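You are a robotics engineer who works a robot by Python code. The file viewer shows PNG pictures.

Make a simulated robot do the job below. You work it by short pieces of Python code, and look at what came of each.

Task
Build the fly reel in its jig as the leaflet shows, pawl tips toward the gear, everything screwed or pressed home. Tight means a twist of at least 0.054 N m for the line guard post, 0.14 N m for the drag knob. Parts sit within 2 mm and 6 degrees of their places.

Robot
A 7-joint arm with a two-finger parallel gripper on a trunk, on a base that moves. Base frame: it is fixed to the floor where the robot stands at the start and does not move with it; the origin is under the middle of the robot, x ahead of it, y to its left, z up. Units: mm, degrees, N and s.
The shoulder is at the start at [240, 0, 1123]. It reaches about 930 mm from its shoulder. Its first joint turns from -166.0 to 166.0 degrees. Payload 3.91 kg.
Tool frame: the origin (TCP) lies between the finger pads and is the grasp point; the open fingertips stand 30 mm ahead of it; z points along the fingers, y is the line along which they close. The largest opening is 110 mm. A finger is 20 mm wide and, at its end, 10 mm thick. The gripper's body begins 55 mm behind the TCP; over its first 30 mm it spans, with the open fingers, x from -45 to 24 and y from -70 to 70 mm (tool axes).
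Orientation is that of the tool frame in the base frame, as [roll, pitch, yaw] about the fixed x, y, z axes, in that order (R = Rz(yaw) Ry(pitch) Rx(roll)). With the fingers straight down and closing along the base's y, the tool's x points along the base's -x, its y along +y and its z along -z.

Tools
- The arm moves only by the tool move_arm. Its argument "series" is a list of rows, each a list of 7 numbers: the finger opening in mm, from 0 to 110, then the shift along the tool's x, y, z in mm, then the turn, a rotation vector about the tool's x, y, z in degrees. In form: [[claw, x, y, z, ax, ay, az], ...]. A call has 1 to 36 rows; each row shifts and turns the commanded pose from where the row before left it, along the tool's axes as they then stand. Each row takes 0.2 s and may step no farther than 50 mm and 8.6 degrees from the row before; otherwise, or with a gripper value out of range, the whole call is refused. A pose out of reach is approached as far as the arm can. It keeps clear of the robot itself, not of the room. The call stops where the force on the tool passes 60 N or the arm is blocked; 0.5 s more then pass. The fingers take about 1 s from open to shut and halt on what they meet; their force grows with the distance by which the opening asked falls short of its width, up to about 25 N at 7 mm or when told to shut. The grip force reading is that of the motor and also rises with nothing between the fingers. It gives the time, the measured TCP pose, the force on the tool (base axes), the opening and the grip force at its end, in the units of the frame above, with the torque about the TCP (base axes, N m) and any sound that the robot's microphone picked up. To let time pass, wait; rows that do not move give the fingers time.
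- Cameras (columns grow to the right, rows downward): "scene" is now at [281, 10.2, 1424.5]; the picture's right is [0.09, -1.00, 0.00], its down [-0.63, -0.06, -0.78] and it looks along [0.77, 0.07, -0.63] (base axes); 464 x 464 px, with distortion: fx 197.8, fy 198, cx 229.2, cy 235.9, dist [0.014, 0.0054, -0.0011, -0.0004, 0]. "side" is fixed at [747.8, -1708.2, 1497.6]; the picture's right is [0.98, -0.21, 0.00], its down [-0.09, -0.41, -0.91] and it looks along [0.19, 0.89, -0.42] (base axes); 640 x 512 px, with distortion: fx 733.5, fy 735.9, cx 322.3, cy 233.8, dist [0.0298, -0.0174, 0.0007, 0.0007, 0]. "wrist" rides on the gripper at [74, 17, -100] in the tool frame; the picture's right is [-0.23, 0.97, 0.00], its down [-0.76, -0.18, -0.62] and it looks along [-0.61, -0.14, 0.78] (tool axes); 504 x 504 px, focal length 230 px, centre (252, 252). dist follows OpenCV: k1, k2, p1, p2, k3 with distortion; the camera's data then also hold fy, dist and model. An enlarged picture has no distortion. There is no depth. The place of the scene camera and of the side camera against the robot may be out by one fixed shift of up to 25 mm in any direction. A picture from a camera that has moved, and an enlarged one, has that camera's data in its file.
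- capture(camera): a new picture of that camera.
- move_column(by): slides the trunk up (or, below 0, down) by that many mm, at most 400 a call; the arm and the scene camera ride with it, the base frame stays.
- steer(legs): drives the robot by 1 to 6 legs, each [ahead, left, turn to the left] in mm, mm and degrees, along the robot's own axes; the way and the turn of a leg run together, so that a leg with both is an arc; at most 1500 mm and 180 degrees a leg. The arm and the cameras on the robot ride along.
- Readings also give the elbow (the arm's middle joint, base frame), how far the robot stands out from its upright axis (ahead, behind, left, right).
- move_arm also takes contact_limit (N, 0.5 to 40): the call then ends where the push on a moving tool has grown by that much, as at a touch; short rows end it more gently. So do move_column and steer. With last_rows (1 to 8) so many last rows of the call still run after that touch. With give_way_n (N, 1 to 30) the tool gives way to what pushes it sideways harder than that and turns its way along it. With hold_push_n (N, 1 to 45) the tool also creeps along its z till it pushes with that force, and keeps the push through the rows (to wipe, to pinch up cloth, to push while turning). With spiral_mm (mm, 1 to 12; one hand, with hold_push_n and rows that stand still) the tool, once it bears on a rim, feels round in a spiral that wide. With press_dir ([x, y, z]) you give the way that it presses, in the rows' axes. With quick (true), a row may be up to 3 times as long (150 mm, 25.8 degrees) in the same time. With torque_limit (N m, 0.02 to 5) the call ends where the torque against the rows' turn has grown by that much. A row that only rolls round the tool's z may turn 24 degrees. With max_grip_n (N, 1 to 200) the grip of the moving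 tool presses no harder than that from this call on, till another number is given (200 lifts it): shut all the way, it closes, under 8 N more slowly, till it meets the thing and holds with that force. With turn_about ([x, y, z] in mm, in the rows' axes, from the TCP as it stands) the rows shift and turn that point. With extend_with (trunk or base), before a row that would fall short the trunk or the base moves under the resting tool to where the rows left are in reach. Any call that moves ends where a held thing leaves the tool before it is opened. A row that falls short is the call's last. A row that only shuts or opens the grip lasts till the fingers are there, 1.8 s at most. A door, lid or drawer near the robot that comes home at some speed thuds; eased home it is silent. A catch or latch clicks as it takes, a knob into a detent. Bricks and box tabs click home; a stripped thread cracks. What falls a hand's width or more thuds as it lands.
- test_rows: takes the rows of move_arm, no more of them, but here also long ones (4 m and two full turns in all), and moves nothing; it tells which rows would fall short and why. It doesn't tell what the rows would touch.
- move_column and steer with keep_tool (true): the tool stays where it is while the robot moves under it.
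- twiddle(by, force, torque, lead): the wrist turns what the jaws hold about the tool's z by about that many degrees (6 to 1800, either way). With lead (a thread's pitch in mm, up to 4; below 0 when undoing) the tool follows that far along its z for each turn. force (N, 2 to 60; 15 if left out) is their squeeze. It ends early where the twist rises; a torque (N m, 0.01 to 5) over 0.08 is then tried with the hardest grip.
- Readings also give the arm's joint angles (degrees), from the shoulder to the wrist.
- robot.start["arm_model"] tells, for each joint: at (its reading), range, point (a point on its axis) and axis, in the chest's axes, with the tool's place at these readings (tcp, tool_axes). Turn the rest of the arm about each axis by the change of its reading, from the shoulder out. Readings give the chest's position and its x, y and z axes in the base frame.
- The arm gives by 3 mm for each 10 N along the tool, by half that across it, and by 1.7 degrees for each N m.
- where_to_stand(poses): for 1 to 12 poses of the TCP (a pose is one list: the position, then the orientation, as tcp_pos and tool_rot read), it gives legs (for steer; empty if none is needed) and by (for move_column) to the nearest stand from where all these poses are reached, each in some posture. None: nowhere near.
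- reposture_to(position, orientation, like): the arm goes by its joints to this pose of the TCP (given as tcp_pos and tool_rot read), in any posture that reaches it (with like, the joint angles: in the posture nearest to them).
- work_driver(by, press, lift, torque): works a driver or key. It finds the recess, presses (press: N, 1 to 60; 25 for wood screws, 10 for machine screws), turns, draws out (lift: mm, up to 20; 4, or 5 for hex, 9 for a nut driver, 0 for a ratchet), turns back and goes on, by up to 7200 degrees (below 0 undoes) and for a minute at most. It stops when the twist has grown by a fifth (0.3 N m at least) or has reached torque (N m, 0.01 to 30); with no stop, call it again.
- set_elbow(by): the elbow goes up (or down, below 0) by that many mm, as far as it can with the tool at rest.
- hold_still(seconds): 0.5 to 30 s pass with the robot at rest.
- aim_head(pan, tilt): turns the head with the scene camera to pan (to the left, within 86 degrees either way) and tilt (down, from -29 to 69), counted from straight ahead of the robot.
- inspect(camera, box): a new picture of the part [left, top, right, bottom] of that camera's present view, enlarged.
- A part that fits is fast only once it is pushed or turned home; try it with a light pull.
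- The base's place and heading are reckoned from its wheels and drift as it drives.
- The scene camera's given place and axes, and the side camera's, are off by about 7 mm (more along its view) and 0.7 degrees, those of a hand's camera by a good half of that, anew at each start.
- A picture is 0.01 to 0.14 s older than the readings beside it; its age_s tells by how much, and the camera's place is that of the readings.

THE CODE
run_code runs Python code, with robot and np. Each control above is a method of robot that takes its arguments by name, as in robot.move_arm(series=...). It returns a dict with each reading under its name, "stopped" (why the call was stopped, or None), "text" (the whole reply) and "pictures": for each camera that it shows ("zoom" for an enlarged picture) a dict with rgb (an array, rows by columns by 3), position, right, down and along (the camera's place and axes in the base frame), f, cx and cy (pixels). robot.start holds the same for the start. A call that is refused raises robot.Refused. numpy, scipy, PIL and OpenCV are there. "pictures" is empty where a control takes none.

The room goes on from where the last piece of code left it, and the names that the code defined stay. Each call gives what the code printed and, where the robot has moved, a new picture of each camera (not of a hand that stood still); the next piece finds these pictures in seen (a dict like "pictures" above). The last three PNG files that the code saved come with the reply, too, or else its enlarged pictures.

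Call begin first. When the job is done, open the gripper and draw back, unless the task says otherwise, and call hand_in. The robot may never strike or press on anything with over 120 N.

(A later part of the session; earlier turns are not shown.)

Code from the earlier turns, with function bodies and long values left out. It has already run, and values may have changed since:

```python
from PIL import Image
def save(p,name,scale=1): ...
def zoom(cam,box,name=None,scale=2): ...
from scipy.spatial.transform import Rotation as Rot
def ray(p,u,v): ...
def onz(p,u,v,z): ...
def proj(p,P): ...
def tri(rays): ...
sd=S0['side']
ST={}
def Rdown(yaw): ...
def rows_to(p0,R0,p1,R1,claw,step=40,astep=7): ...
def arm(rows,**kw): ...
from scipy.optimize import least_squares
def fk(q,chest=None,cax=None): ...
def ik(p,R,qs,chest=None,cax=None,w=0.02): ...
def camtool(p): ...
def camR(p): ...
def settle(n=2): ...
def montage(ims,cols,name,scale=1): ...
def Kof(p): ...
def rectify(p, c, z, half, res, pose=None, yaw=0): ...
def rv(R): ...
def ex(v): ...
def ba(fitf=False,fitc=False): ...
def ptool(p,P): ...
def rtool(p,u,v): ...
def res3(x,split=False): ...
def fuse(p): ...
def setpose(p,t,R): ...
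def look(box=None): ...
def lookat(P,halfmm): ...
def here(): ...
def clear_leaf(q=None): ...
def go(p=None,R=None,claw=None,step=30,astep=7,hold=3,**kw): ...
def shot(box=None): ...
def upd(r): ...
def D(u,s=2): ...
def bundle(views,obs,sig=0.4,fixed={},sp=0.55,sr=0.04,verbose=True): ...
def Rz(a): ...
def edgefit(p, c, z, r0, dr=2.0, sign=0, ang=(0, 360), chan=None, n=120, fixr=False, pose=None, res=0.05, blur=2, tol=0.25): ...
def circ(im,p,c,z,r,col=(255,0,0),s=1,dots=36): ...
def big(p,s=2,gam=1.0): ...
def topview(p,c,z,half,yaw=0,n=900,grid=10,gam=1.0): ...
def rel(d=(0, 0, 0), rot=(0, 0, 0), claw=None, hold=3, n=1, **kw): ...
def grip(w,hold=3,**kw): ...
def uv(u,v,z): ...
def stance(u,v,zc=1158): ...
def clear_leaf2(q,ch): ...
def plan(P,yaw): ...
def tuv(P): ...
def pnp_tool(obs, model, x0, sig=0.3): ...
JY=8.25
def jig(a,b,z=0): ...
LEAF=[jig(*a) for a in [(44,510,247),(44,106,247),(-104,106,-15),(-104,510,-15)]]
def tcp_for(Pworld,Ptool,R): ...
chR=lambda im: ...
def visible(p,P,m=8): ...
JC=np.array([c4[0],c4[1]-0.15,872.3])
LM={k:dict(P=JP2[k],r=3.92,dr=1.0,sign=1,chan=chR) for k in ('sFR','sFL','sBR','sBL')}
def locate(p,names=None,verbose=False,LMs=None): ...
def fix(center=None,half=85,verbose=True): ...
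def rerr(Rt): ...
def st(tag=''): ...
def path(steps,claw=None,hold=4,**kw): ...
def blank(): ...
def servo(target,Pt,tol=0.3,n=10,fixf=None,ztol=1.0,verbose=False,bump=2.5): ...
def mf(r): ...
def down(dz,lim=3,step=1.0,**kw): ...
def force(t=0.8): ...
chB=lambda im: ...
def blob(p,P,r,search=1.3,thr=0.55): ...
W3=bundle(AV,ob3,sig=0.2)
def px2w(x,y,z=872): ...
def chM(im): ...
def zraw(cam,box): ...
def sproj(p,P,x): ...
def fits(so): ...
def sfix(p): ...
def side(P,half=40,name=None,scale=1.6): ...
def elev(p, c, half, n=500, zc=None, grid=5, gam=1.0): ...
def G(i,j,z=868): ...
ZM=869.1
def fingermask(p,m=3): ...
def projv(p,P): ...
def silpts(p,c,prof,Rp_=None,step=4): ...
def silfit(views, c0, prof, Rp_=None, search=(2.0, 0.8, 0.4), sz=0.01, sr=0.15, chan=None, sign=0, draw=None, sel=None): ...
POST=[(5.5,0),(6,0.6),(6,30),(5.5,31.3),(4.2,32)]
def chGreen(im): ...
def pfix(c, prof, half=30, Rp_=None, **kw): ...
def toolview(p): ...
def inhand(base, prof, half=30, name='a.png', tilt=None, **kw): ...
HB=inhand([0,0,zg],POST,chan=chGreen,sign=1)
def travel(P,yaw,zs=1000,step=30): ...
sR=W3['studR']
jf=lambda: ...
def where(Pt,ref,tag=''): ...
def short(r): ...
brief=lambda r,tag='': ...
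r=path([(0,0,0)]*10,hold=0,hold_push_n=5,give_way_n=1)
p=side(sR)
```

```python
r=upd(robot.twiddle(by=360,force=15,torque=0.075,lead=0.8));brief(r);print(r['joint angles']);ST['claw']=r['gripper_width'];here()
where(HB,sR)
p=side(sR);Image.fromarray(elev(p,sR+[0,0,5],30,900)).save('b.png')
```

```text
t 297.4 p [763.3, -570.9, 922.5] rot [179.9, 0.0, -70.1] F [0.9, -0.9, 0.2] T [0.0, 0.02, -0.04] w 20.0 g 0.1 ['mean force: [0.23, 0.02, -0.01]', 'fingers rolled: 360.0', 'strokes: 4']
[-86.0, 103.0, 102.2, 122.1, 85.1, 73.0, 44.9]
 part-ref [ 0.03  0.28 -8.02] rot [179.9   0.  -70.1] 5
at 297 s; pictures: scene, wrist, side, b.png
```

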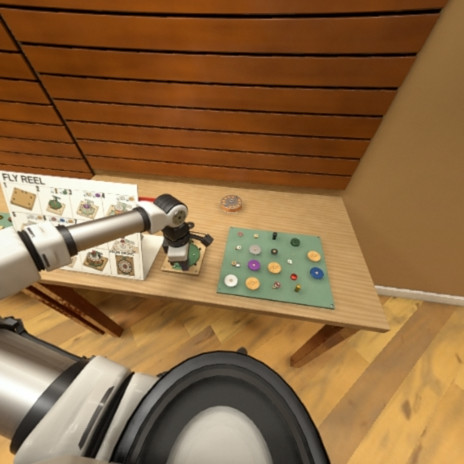

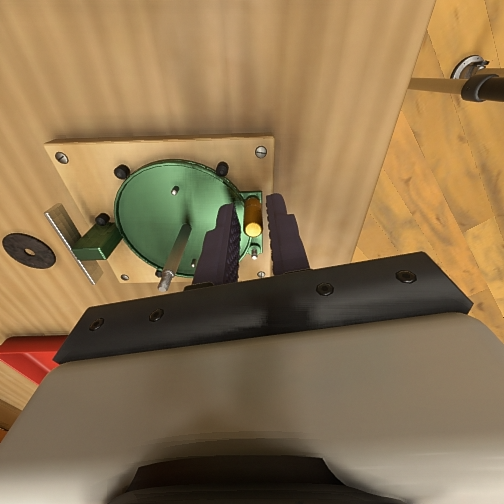

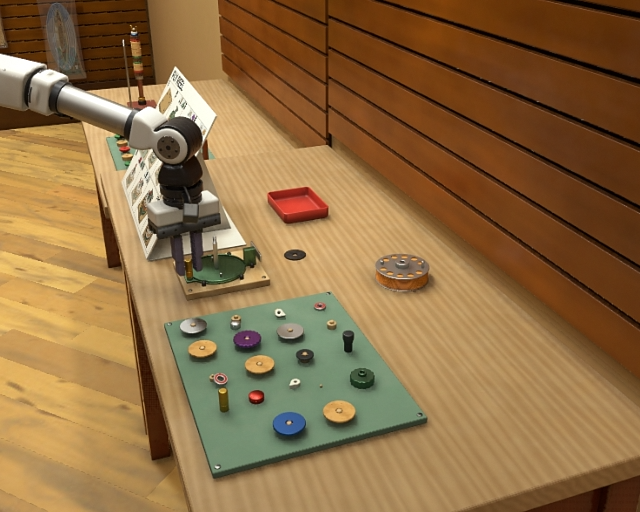

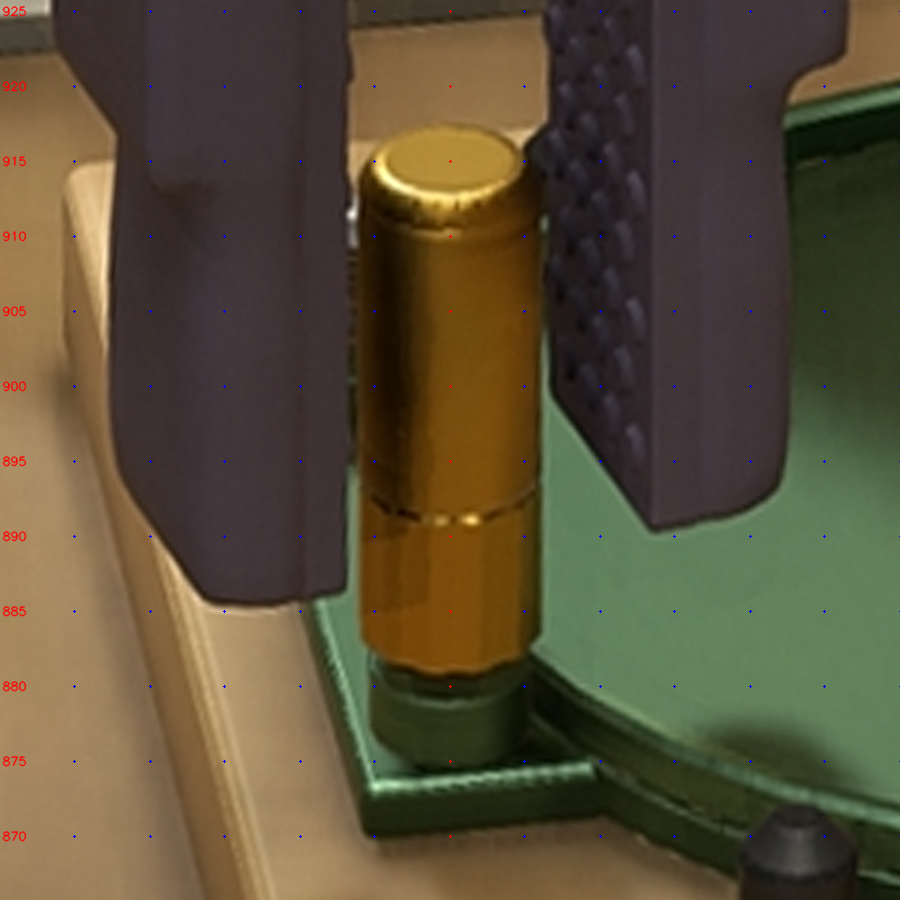

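```python
def twid(**kw):
    r=upd(robot.twiddle(**kw));brief(r);ST['claw']=r['gripper_width'];here();return r
r=twid(by=1080,force=15,torque=0.085,lead=0.9);print(r['joint angles'],clear_leaf())
where(HB,sR)
p=side(sR);Image.fromarray(elev(p,sR+[0,0,5],30,900)).save('b.png')
```

```text
t 353.2 p [762.6, -571.9, 921.5] rot [-179.8, 0.5, -61.0] F [-0.2, 0.2, -0.3] T [0.01, 0.0, 0.01] w 20.6 g 0.1 ['mean force: [0.0, -0.2, -0.01]', 'fingers rolled: 726.0', 'strokes: 7', 'stopped: the twist at the wrist rose to the torque asked for']
[-87.7, 90.6, 95.5, 122.3, 92.8, 85.4, 35.2] [378, 156, 129, 218]
 part-ref [  0.22   0.37 -10.9 ] rot [-179.8    0.5  -61. ] 5
at 353 s; pictures: scene, wrist, side, b.png
```

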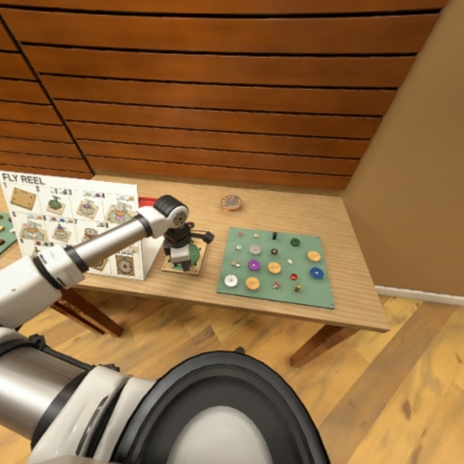

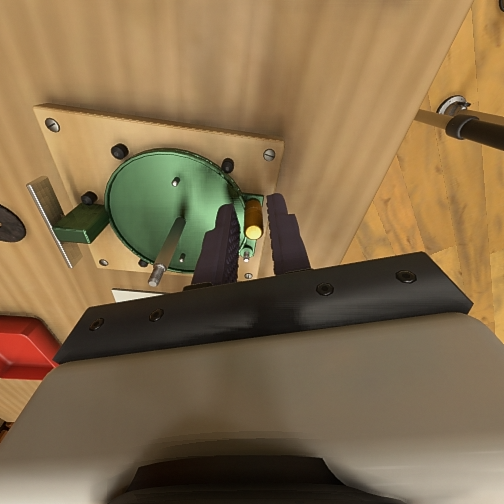

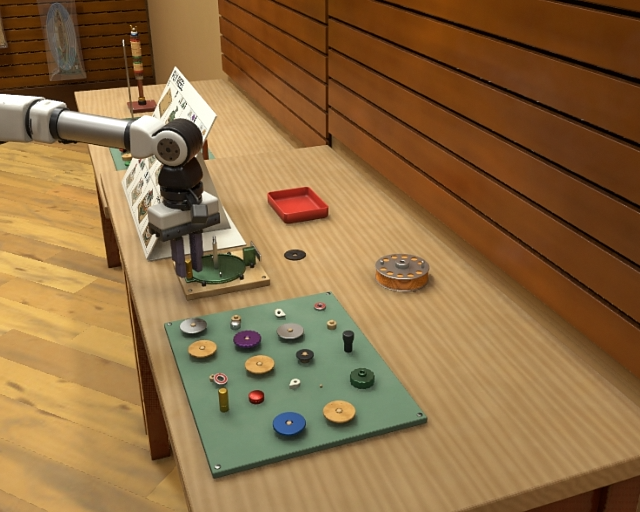

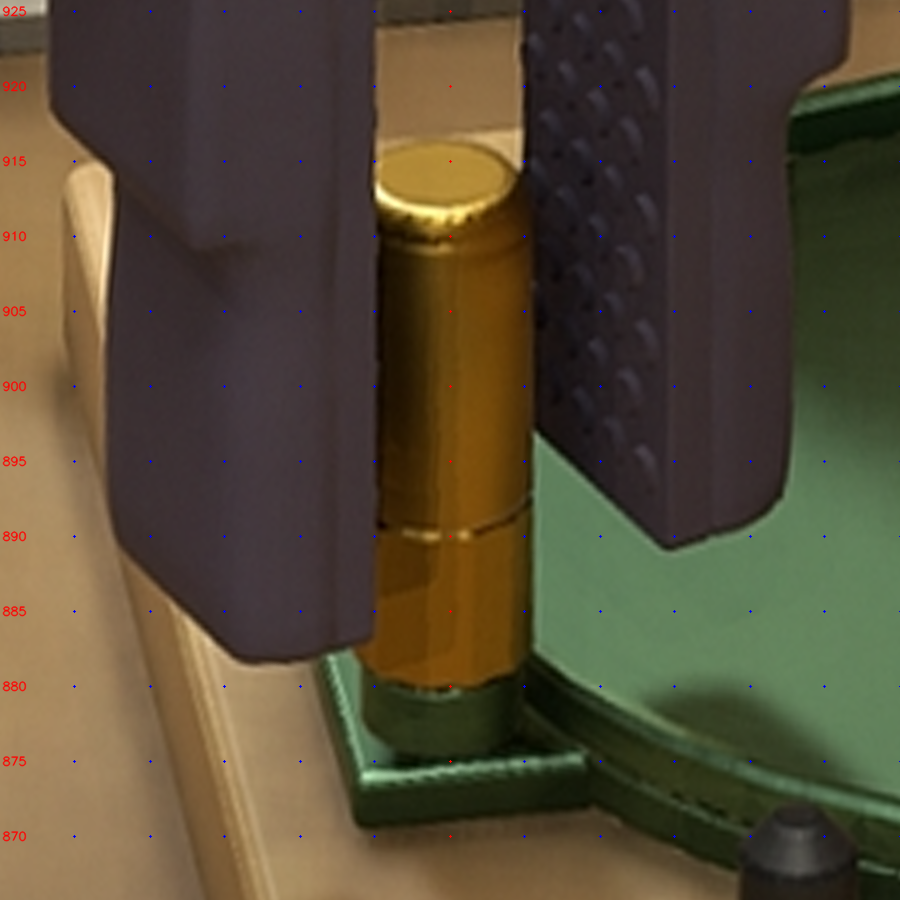

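```python
grip(24);path([(0,0,6)]*12)
PB=G(0,3,ZM)
travel(PB,110);grip(30)
go(PB+[0,0,72],Rdown(110),step=10)
p=lookat(PB+[0,0,16],30);c,sw,qf=silfit(p,PB,POST,chan=chGreen,sign=1);print(c-PB,sw,qf);PB=c
grip(24)
r=go(PB+[0,0,41],Rdown(110),step=5,contact_limit=3)
p=servo(PB+[0,0,40],[0,0,0],tol=0.4,fixf=lambda:pfix(PB,POST,chan=chGreen,sign=1))
zg=p['t'][2]-ZM
if p['res'][1]>0.55:
    grip(16);brief(grip(0,max_grip_n=6));brief(grip(0,max_grip_n=200))
    path([(0,0,4)]*8)
    HB=inhand([0,0,zg],POST,chan=chGreen,sign=1);side(ST['p']-[0,0,25],name='b.png')
```

```text
[ 0.041  0.213 -0.   ] 0.1 0.73
servo 2 err [-0.21 -0.33 -0.08] rot [179.91   0.39 -70.31] (-0.03, 0.66)
t 373.1 p [788.8, -925.5, 908.5] rot [179.9, 0.4, -70.3] F [0.1, -0.7, 0.3] T [-0.01, -0.02, 0.05] w 12.1 g 6.7 ['mean force: [-0.06, 0.02, 0.1]']
t 374.0 p [788.8, -925.5, 908.5] rot [179.9, 0.4, -70.3] F [0.7, 0.5, 1.0] T [-0.03, -0.01, -0.02] w 11.5 g 23.9 ['mean force: [0.12, 0.21, -0.04]']
in hand [ 0.37 -0.12 40.08] -0.07 0.97
at 377 s; pictures: scene, wrist, side, a.png, b.png
```

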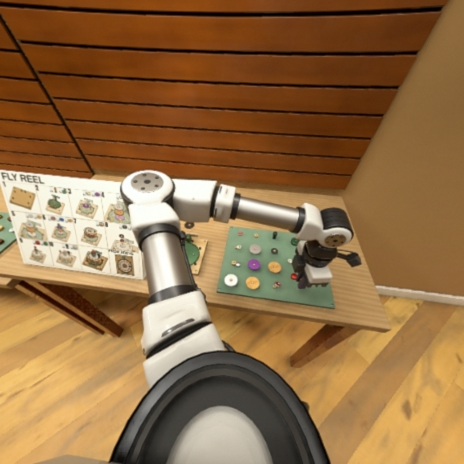

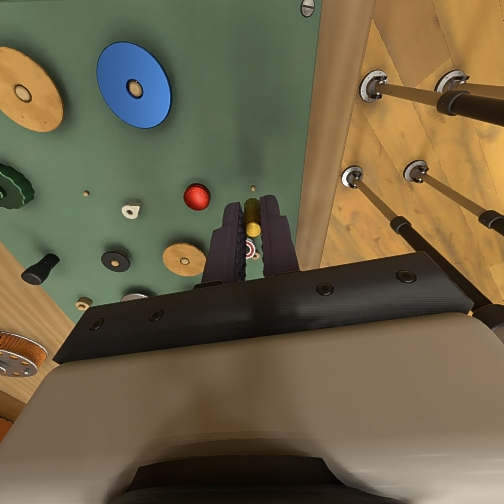

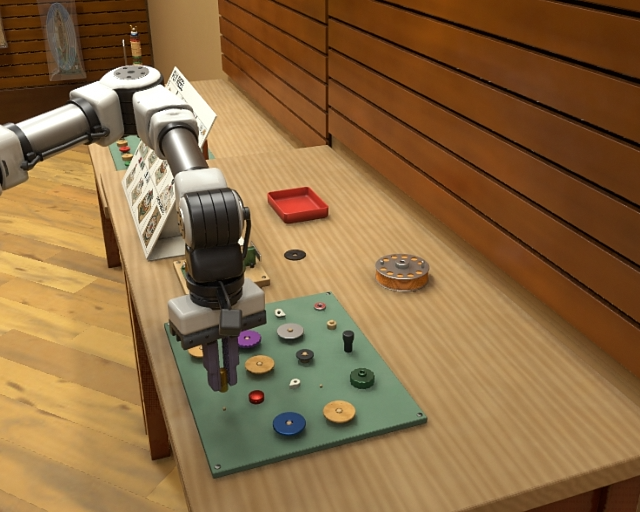

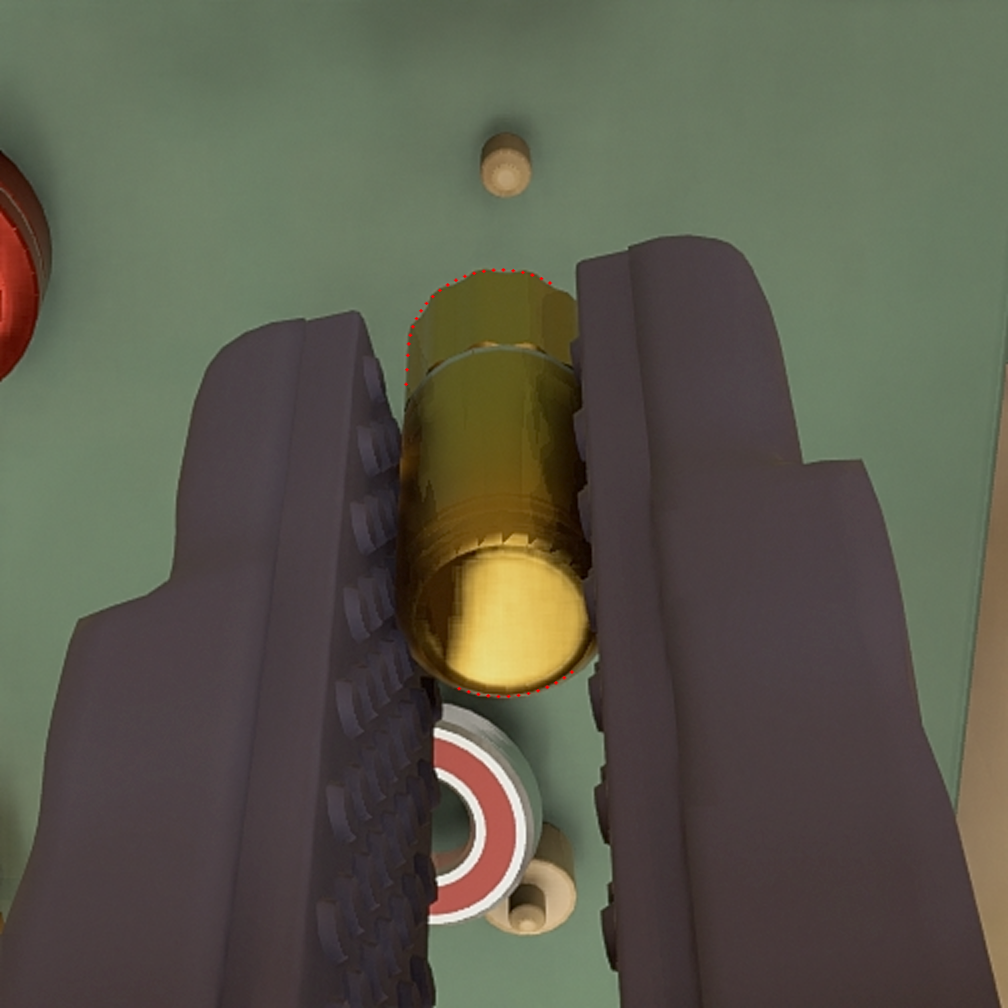

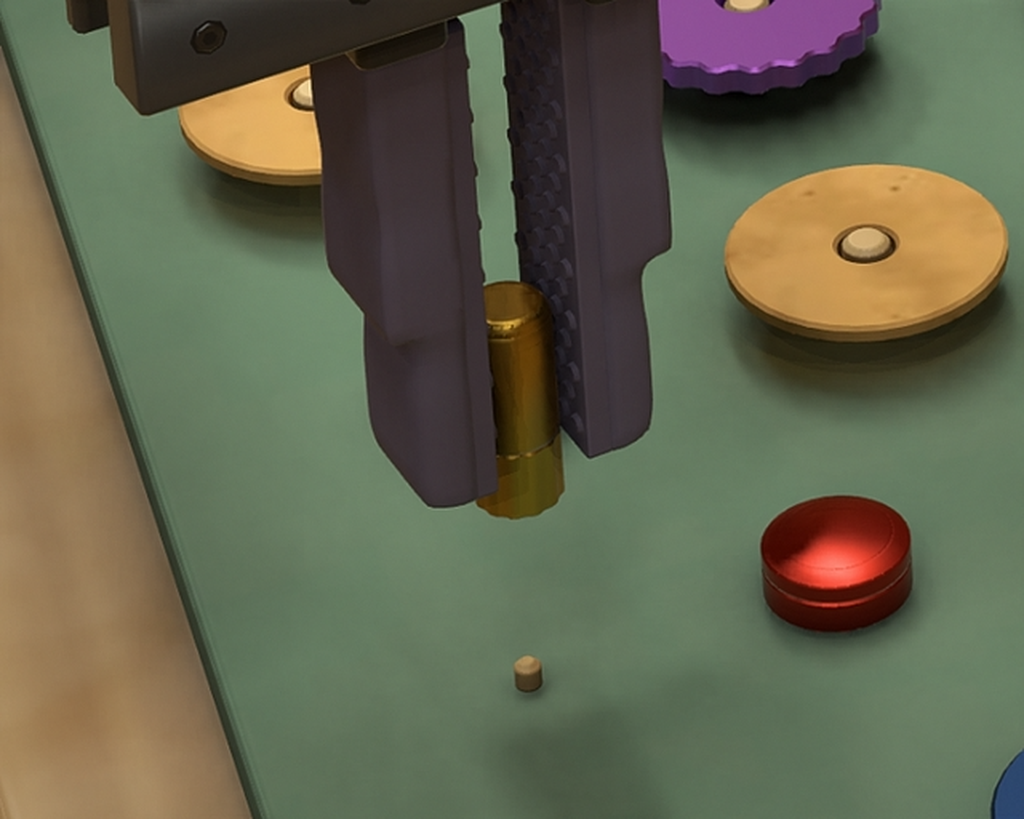

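```python
def tojig(P): return Rz(-JY)@(np.array(P)-JC)
FM2={k:Rz(-JY)@(W3[k]-np.r_[W3['shaft'][:2],0]) for k in ('shaft','studL','studR','pinL','pinR')}
TIP=dict(shaft=2.07,studL=1.58,studR=1.57,pinL=1.0,pinR=1.0)
SCR=['sFR','sFL','sBR','sBL']
FW={k:W3[k].copy() for k in FM2};FY=[JY]
def framefit(views,names):
    obs=[]
    for p in views:
        locate(p,SCR);mk=fingermask(p)
        if len(p['res'])<2: continue
        for k in names:
            if not visible(p,FW[k],14): continue
            u=proj(p,FW[k]).astype(int)
            if mk[u[1],u[0]]: continue
            (x,qf),g=blob(p,FW[k],TIP[k])
            if qf>0.85 and g>120 and abs(x[2]-TIP[k])<0.25: obs.append((k,x[:2]))
    x0=np.r_[FW['shaft'][:2],FY[0]]
    s=least_squares(lambda x:np.r_[np.concatenate([(x[:2]+(Rz(x[2])@FM2[k])[:2]-u)/0.1 for k,u in obs]),(x-x0)/1.0],x0,loss='soft_l1')
    for k in FW: FW[k][:2]=s.x[:2]+(Rz(s.x[2])@FM2[k])[:2]
    FY[0]=s.x[2]
    for k in ('shaft','studL','studR'):
        if k in LM: LM[k]['P']=FW[k]
    print('frame',s.x,'moved',(s.x-x0).round(2),[k for k,u in obs],'rms',np.sqrt((s.fun[:-3]**2).mean()).round(2)*0.1)
LM.pop('studR',None)
travel(jig(-20,-25),98)
go(jig(-20,-25,125),Rdown(98),step=10)
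v1=lookat(jig(0,-5,10),110);w1=look()
go(jig(30,-20,125),Rdown(110),step=12)
v2=lookat(jig(0,-5,10),110);w2=look()
framefit([v1,v2],['shaft','studL','pinL','pinR'])
sl=sfix(zraw('side',[120,90,345,270]));save(sl,'b.png',1.6);save(v2,'a.png',2)
for P in LEAF[1:3]: print(proj(sl,P)*1.6)
print(ST['p'])
```

```text
frame [ 810.461 -542.125    8.171] moved [-0.39  0.84 -0.08] ['studL', 'pinR', 'studL', 'pinR'] rms 0.11299999999999999
[446.876 128.912]
[135.53  783.031]
[ 844.006 -558.914  997.952]
at 383 s; pictures: scene, wrist, side, b.png, a.png
```

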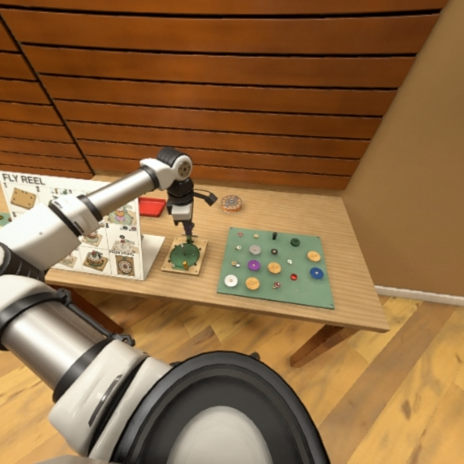

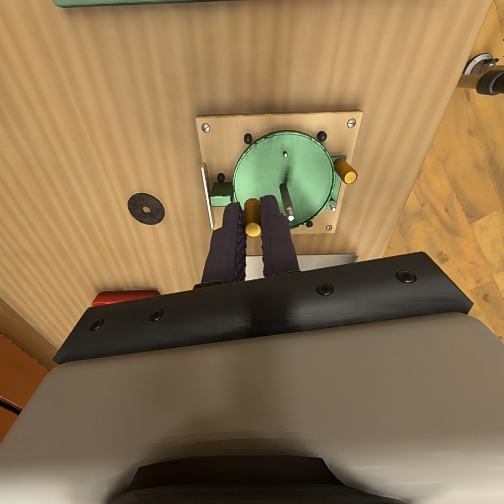

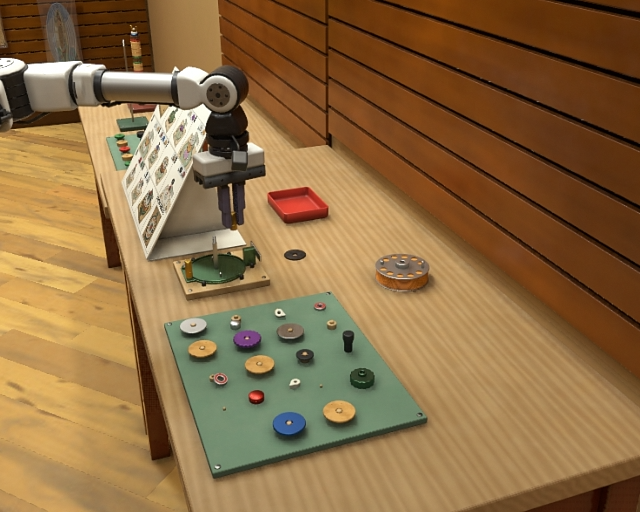

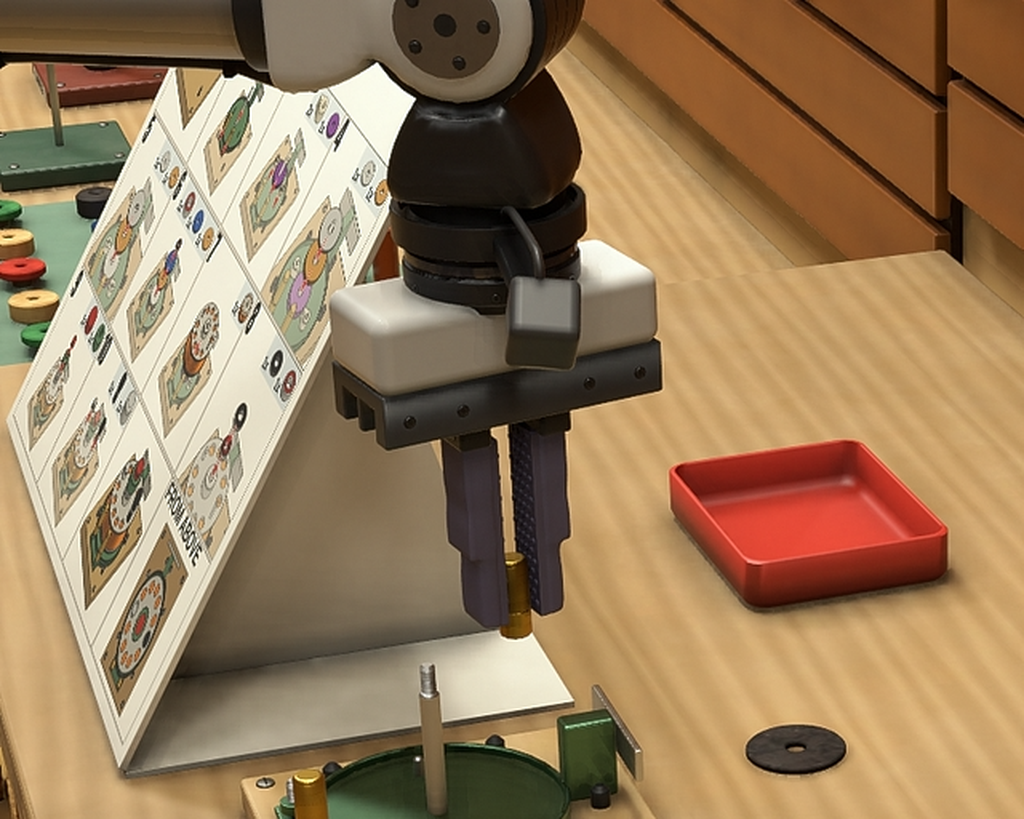

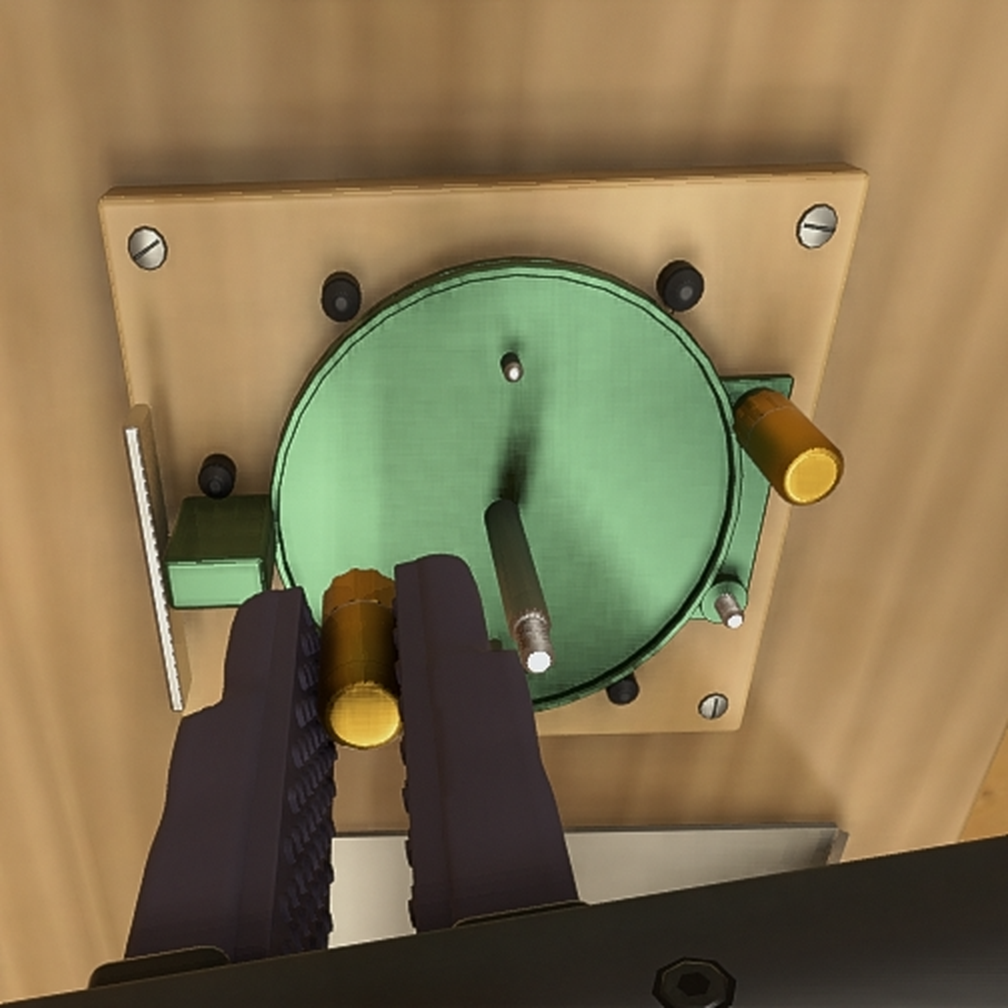

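```python
P,e=tri([ray(v2,*D((839,829))),ray(sl,*D((124,769),1.6))]);print(tojig(P),e)
print(tojig(onz(sl,*D((573,702),1.6),861.5)))
o,d=ray(sfix(sd),215.7,115.7);t=(106-tojig(o)[1])/(Rz(-JY)@d)[1];print('top corner if v=106',tojig(o+t*d))
sL=FW['studL']
go(sL+[0,0,HB[2]+60],Rdown(95),step=10,contact_limit=3)
go(sL+[0,0,HB[2]+12],Rdown(95),step=8,contact_limit=3)
v3=jf();framefit([v3],['shaft','pinL','pinR']) 
sL=FW['studL'];LM.pop('studL',None)
p=servo(sL+[0,0,3],HB,tol=0.3,fixf=jf);print(clear_leaf())
save(p,'a.png',2);side(sL,name='b.png');zoom('scene',[110,180,227,297],'c.png',2)
```

```text
[-107.838  105.678   -7.645] [0.7464006748901106, 0.746400674890067]
[ 82.408 108.029 -10.8  ]
top corner if v=106 [ 39.154 106.    252.551]
frame [ 810.758 -542.141    8.569] moved [ 0.3  -0.02  0.4 ] ['shaft', 'pinL', 'pinR'] rms 0.08600000000000001
servo 2 err [0.03 0.16 0.27] rot [179.74  -0.01 -85.11] {'sFR': 0.07, 'sBR': 0.12, 'sBL': 0.12, 'shaft': 0.25}
[396, 126, 88, 183]
at 393 s; pictures: scene, wrist, side, a.png, b.png, c.png
```

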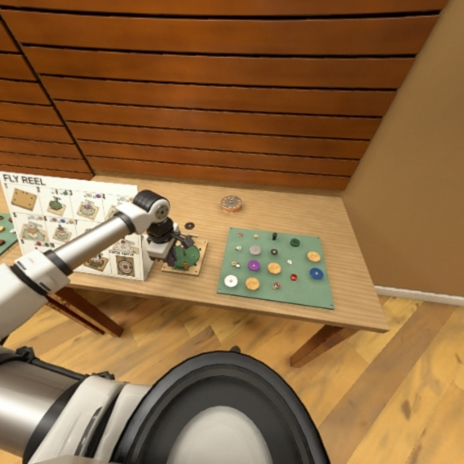

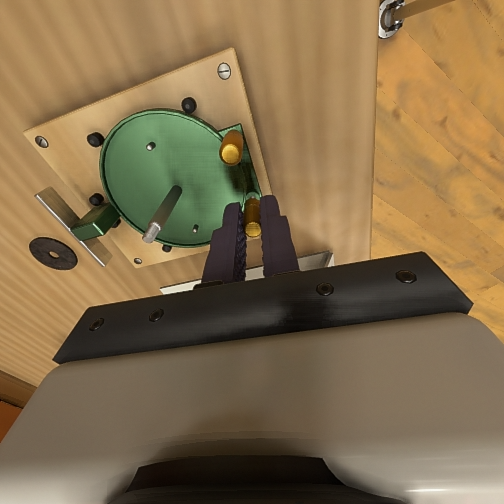

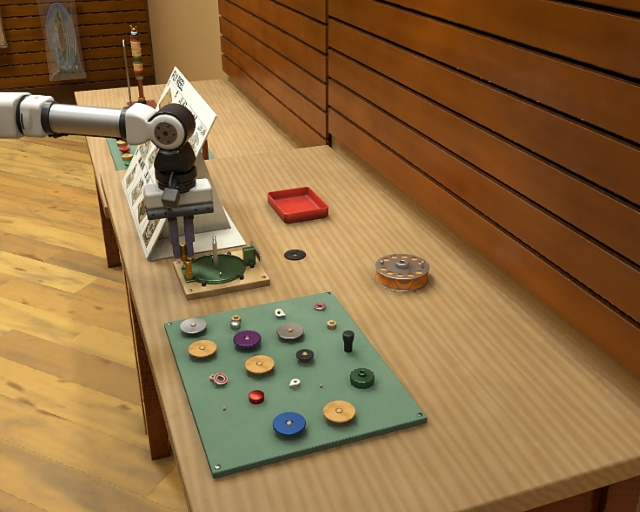

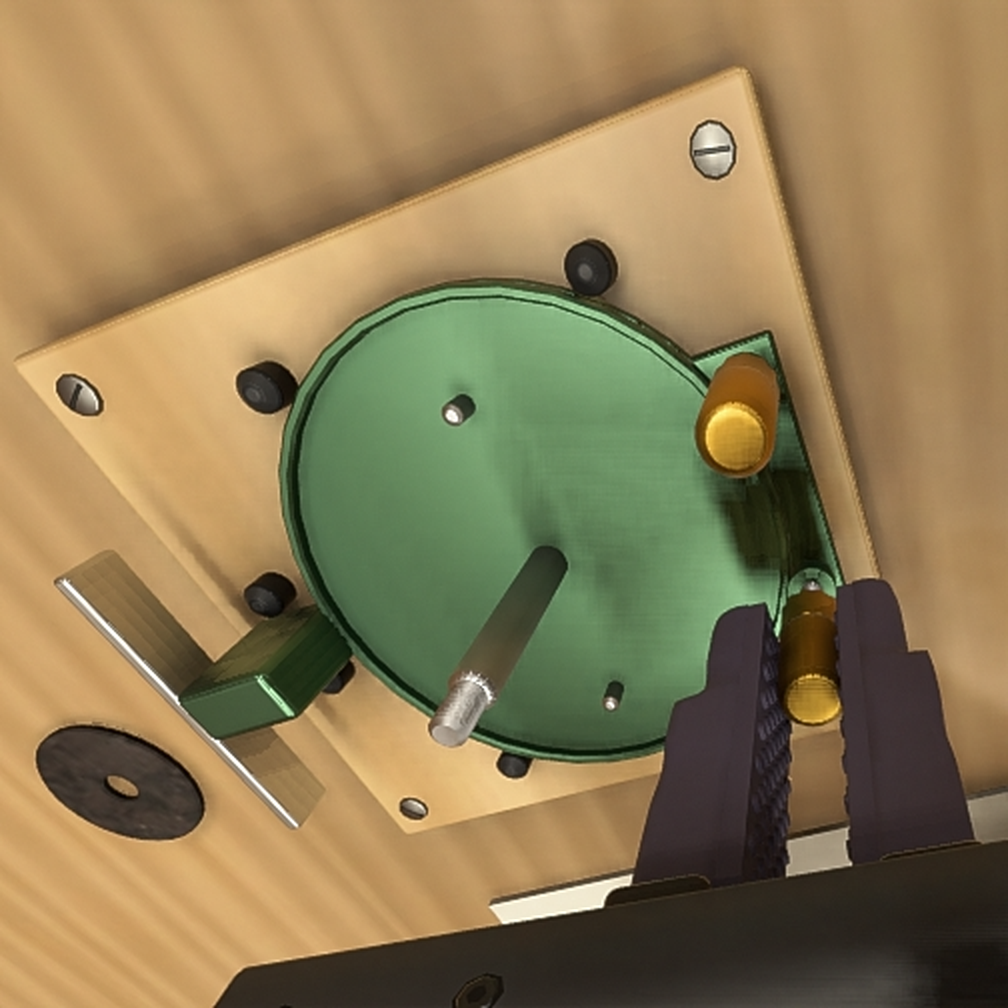

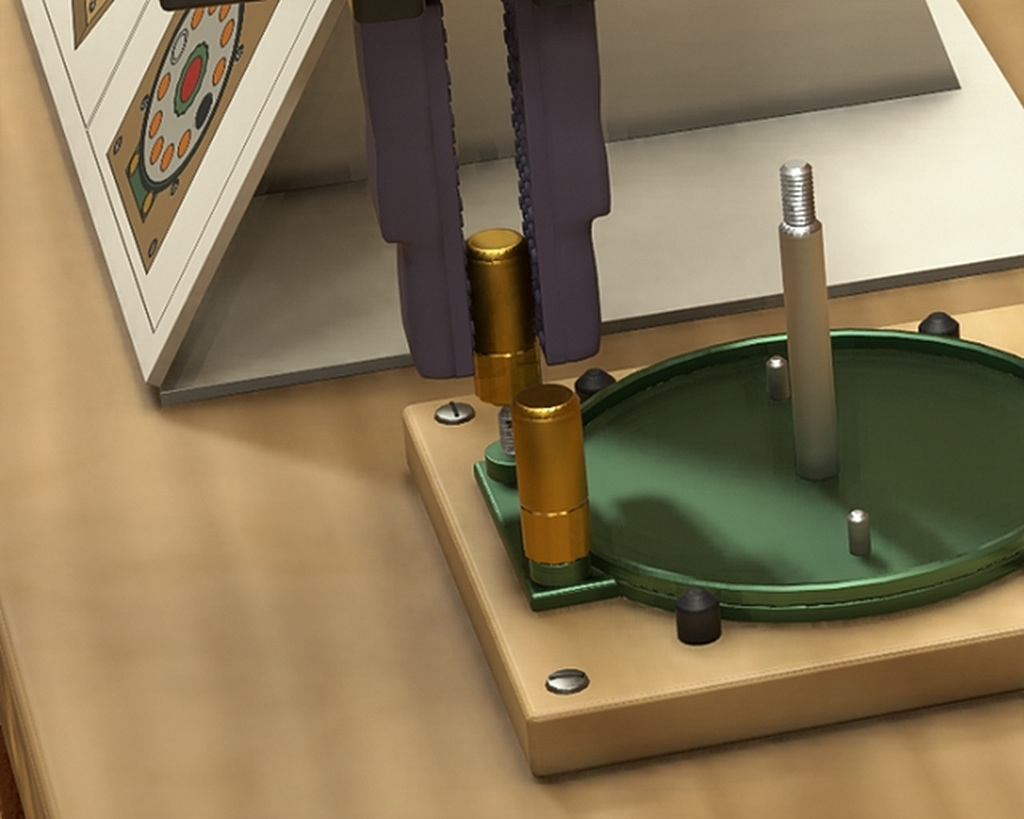

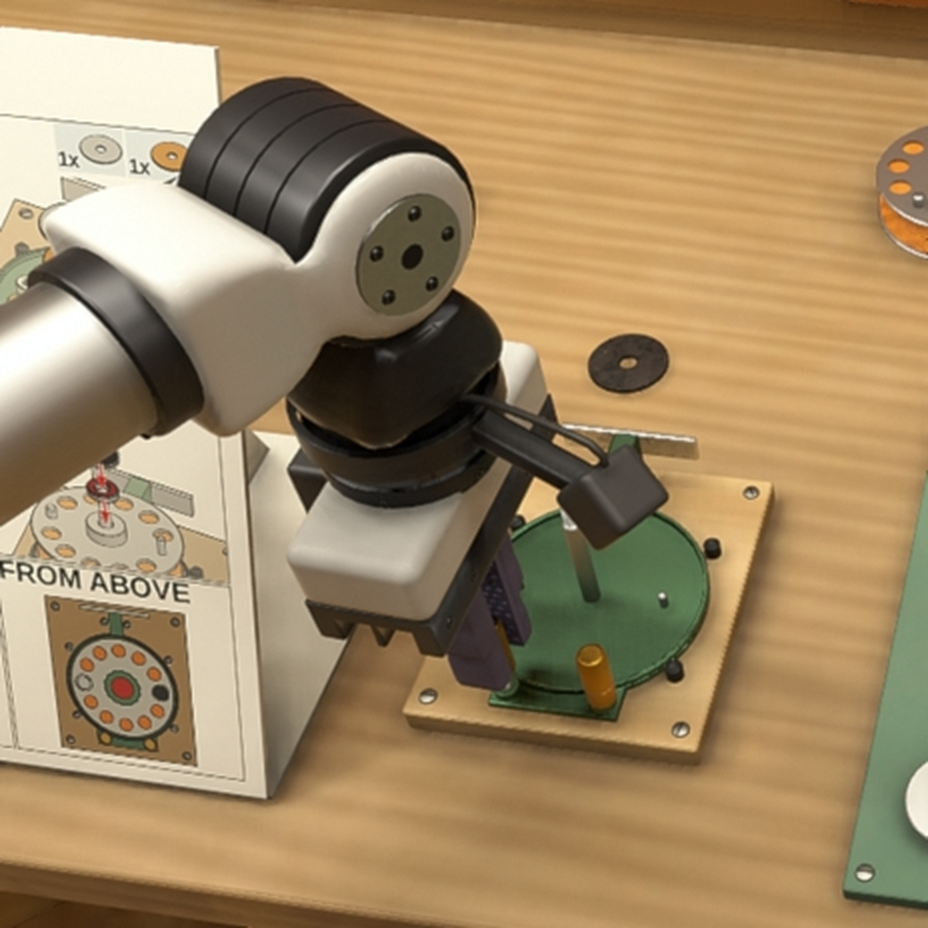

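```python
r=down(14,3,step=0.7);brief(r);where(HB,sL)
r=path([(0,0,0)]*10,hold=0,hold_push_n=5,give_way_n=1);brief(r);e=where(HB,sL);print(force())
p=side(sL);Image.fromarray(elev(p,sL+[0,0,5],30,900)).save('b.png')
```

```text
STOPPED stopped in row 18: the force on the tool changed by as much as was asked; the commanded pose now lies on the row's line, as far along as the tool got
t 396.8 p [756.7, -528.2, 923.5] rot [179.7, 0.1, -85.1] F [-0.5, 1.1, 1.4] T [0.05, -0.06, -0.01] w 11.5 g 23.4 ["stopped in row 18: the force on the tool changed by as much as was asked; the commanded pose now lies on the row's line, as far along as the tool got"]
 part-ref [ 0.23  0.4  -7.21] rot [179.7   0.1 -85.1] 3
t 399.0 p [756.7, -528.1, 923.5] rot [179.7, 0.1, -85.1] F [0.7, -0.4, 5.0] T [0.05, 0.02, -0.01] w 11.5 g 23.0 ['mean force: [-0.19, -0.11, 4.65]']
 part-ref [ 0.21  0.45 -7.16] rot [179.7   0.1 -85.1] 3
[-0.51 -0.27  4.67]
at 400 s; pictures: scene, wrist, side, b.png
```

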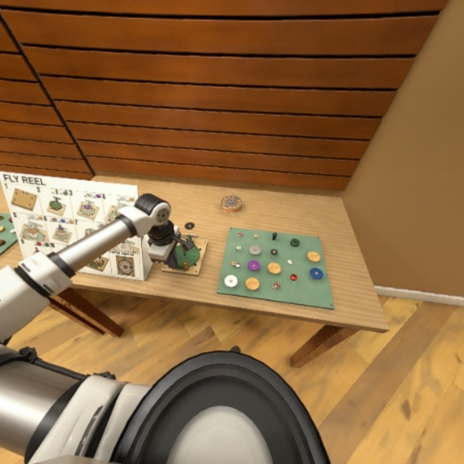

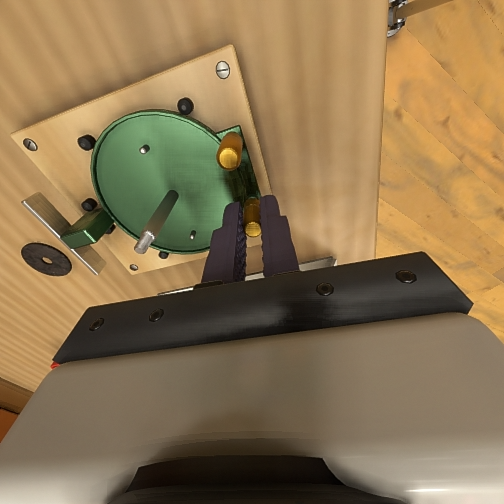

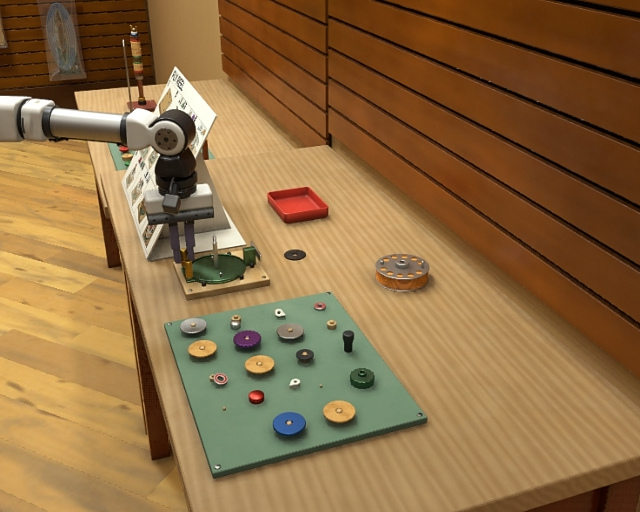

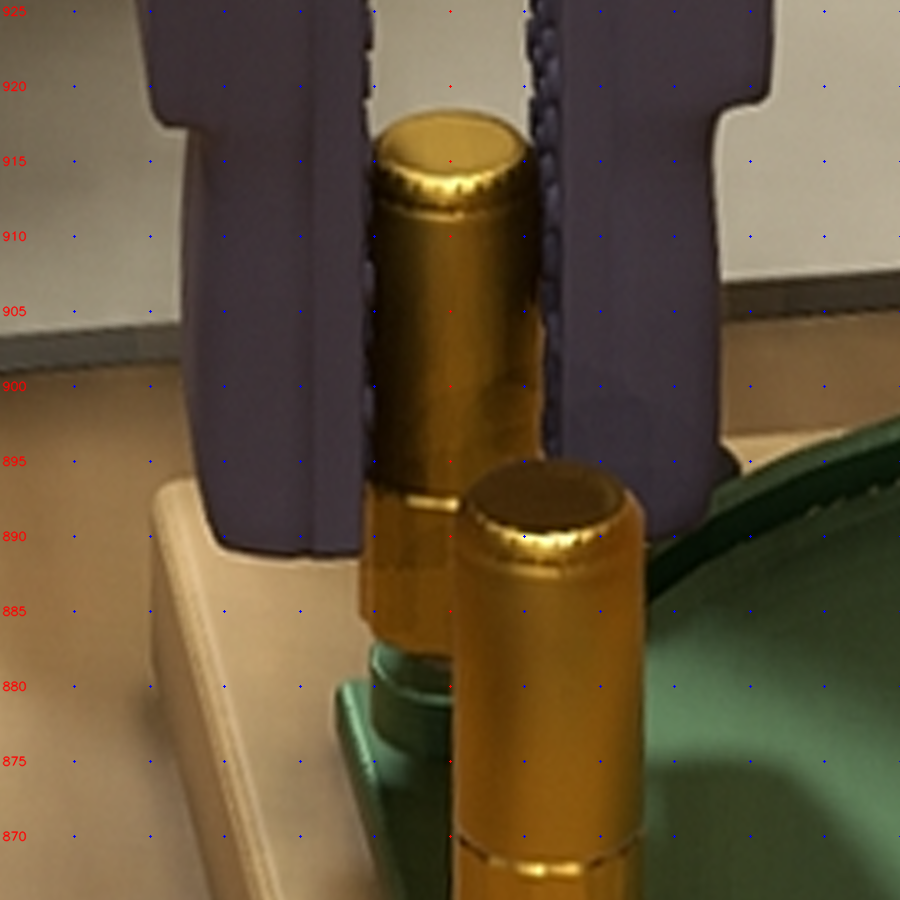

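```python
r=twid(by=360,force=15,torque=0.085,lead=0.8);where(HB,sL)
if 'stopped:' not in r['text'] and not r['stopped']:
    r=twid(by=1080,force=15,torque=0.085,lead=0.8);where(HB,sL)
print(r['joint angles'],clear_leaf())
p=side(sL);Image.fromarray(elev(p,sL+[0,0,5],30,900)).save('b.png')
```

```text
t 424.3 p [757.1, -530.2, 922.4] rot [179.9, -0.1, -85.1] F [0.5, 0.1, 0.2] T [0.01, 0.0, -0.03] w 19.8 g 0.1 ['mean force: [0.0, -0.01, -0.24]', 'fingers rolled: 360.0', 'strokes: 3']
 part-ref [ 0.24 -1.14 -8.36] rot [179.9  -0.1 -85.1] 3
t 480.1 p [757.0, -531.1, 919.5] rot [180.0, 0.3, -29.6] F [0.0, 0.3, 1.0] T [-0.01, 0.03, 0.02] w 19.8 g 0.1 ['mean force: [0.12, 0.17, 0.12]', 'fingers rolled: 706.0', 'strokes: 6', 'stopped: the twist at the wrist rose to the torque asked for']
 part-ref [  0.6   -1.45 -11.05] rot [180.    0.3 -29.6] 3
[-90.8, 84.6, 92.4, 117.9, 95.8, 90.8, 11.2] [379, 122, 88, 156]
at 480 s; pictures: scene, wrist, side, b.png
```

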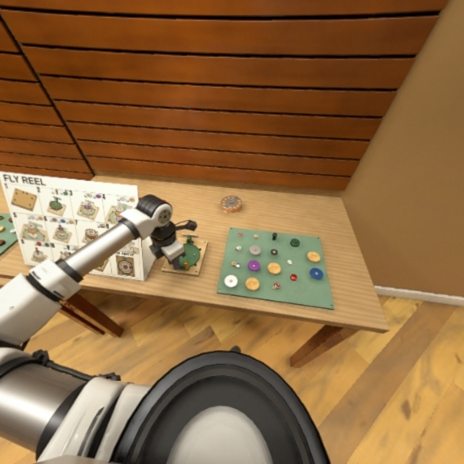

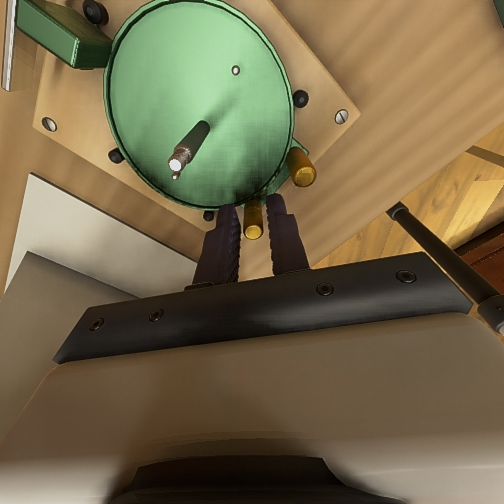

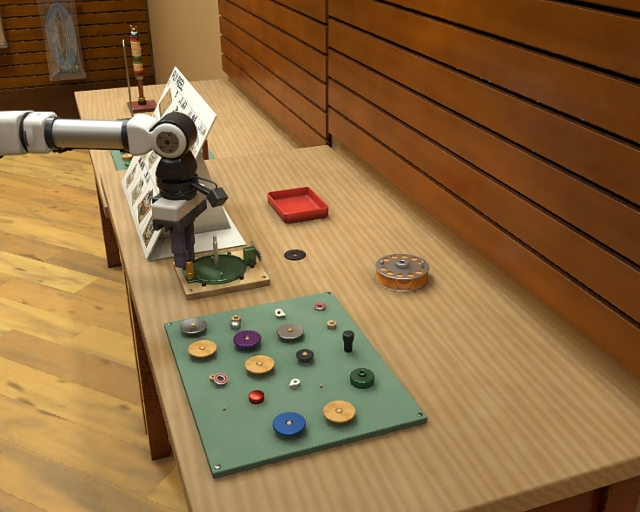

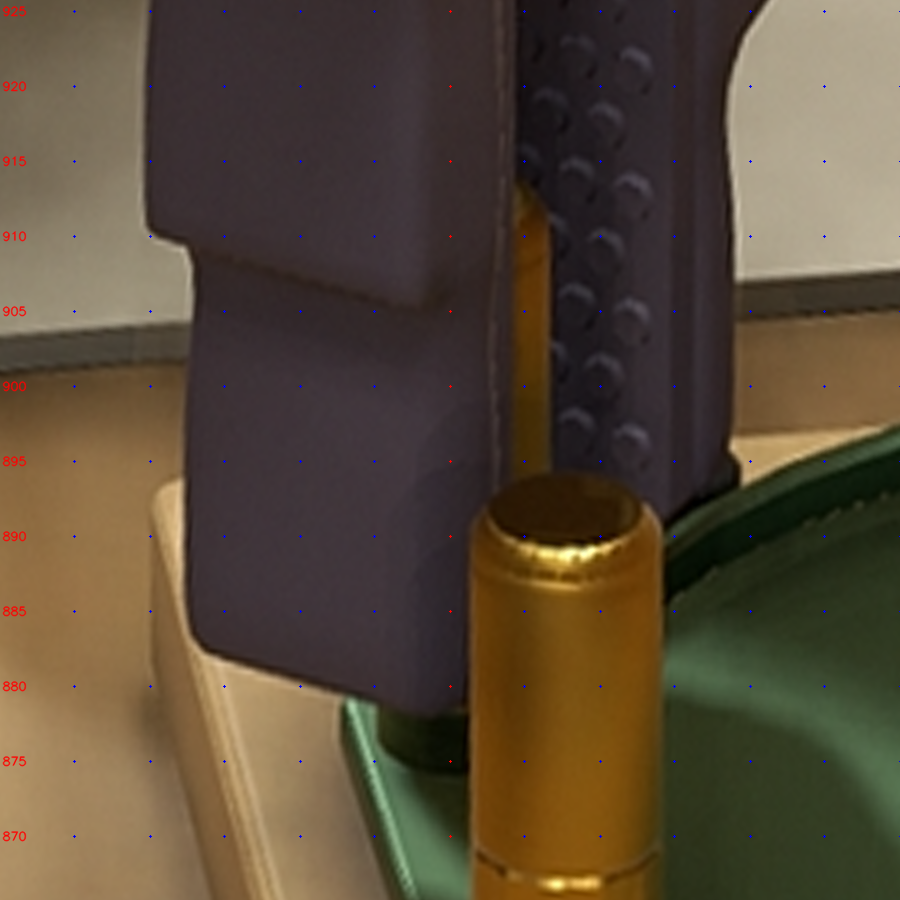

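```python
grip(24);path([(0,0,6)]*10)
go(jig(-20,-25,120),Rdown(98),step=10,claw=70)
v1=lookat(jig(0,-5,10),110)
go(jig(20,-20,120),Rdown(110),step=12)
v2=lookat(jig(0,-5,10),110)
framefit([v1,v2],['shaft','pinL','pinR'])
print(tojig(FW['shaft']))
save(v2,'a.png',2);p=side(FW['studR']+[30,20,10],name='b.png')
montage([elev(p,FW[k]+[0,0,5],30,600) for k in ('studL','studR')],2,'c.png')
```

```text
frame [ 811.425 -543.224    9.421] moved [ 0.67 -1.08  0.85] ['shaft', 'pinL', 'pinR', 'shaft', 'pinL', 'pinR'] rms 0.072
[ 0.149 -0.816 68.546]
at 488 s; pictures: scene, wrist, side, a.png, b.png, c.png
```

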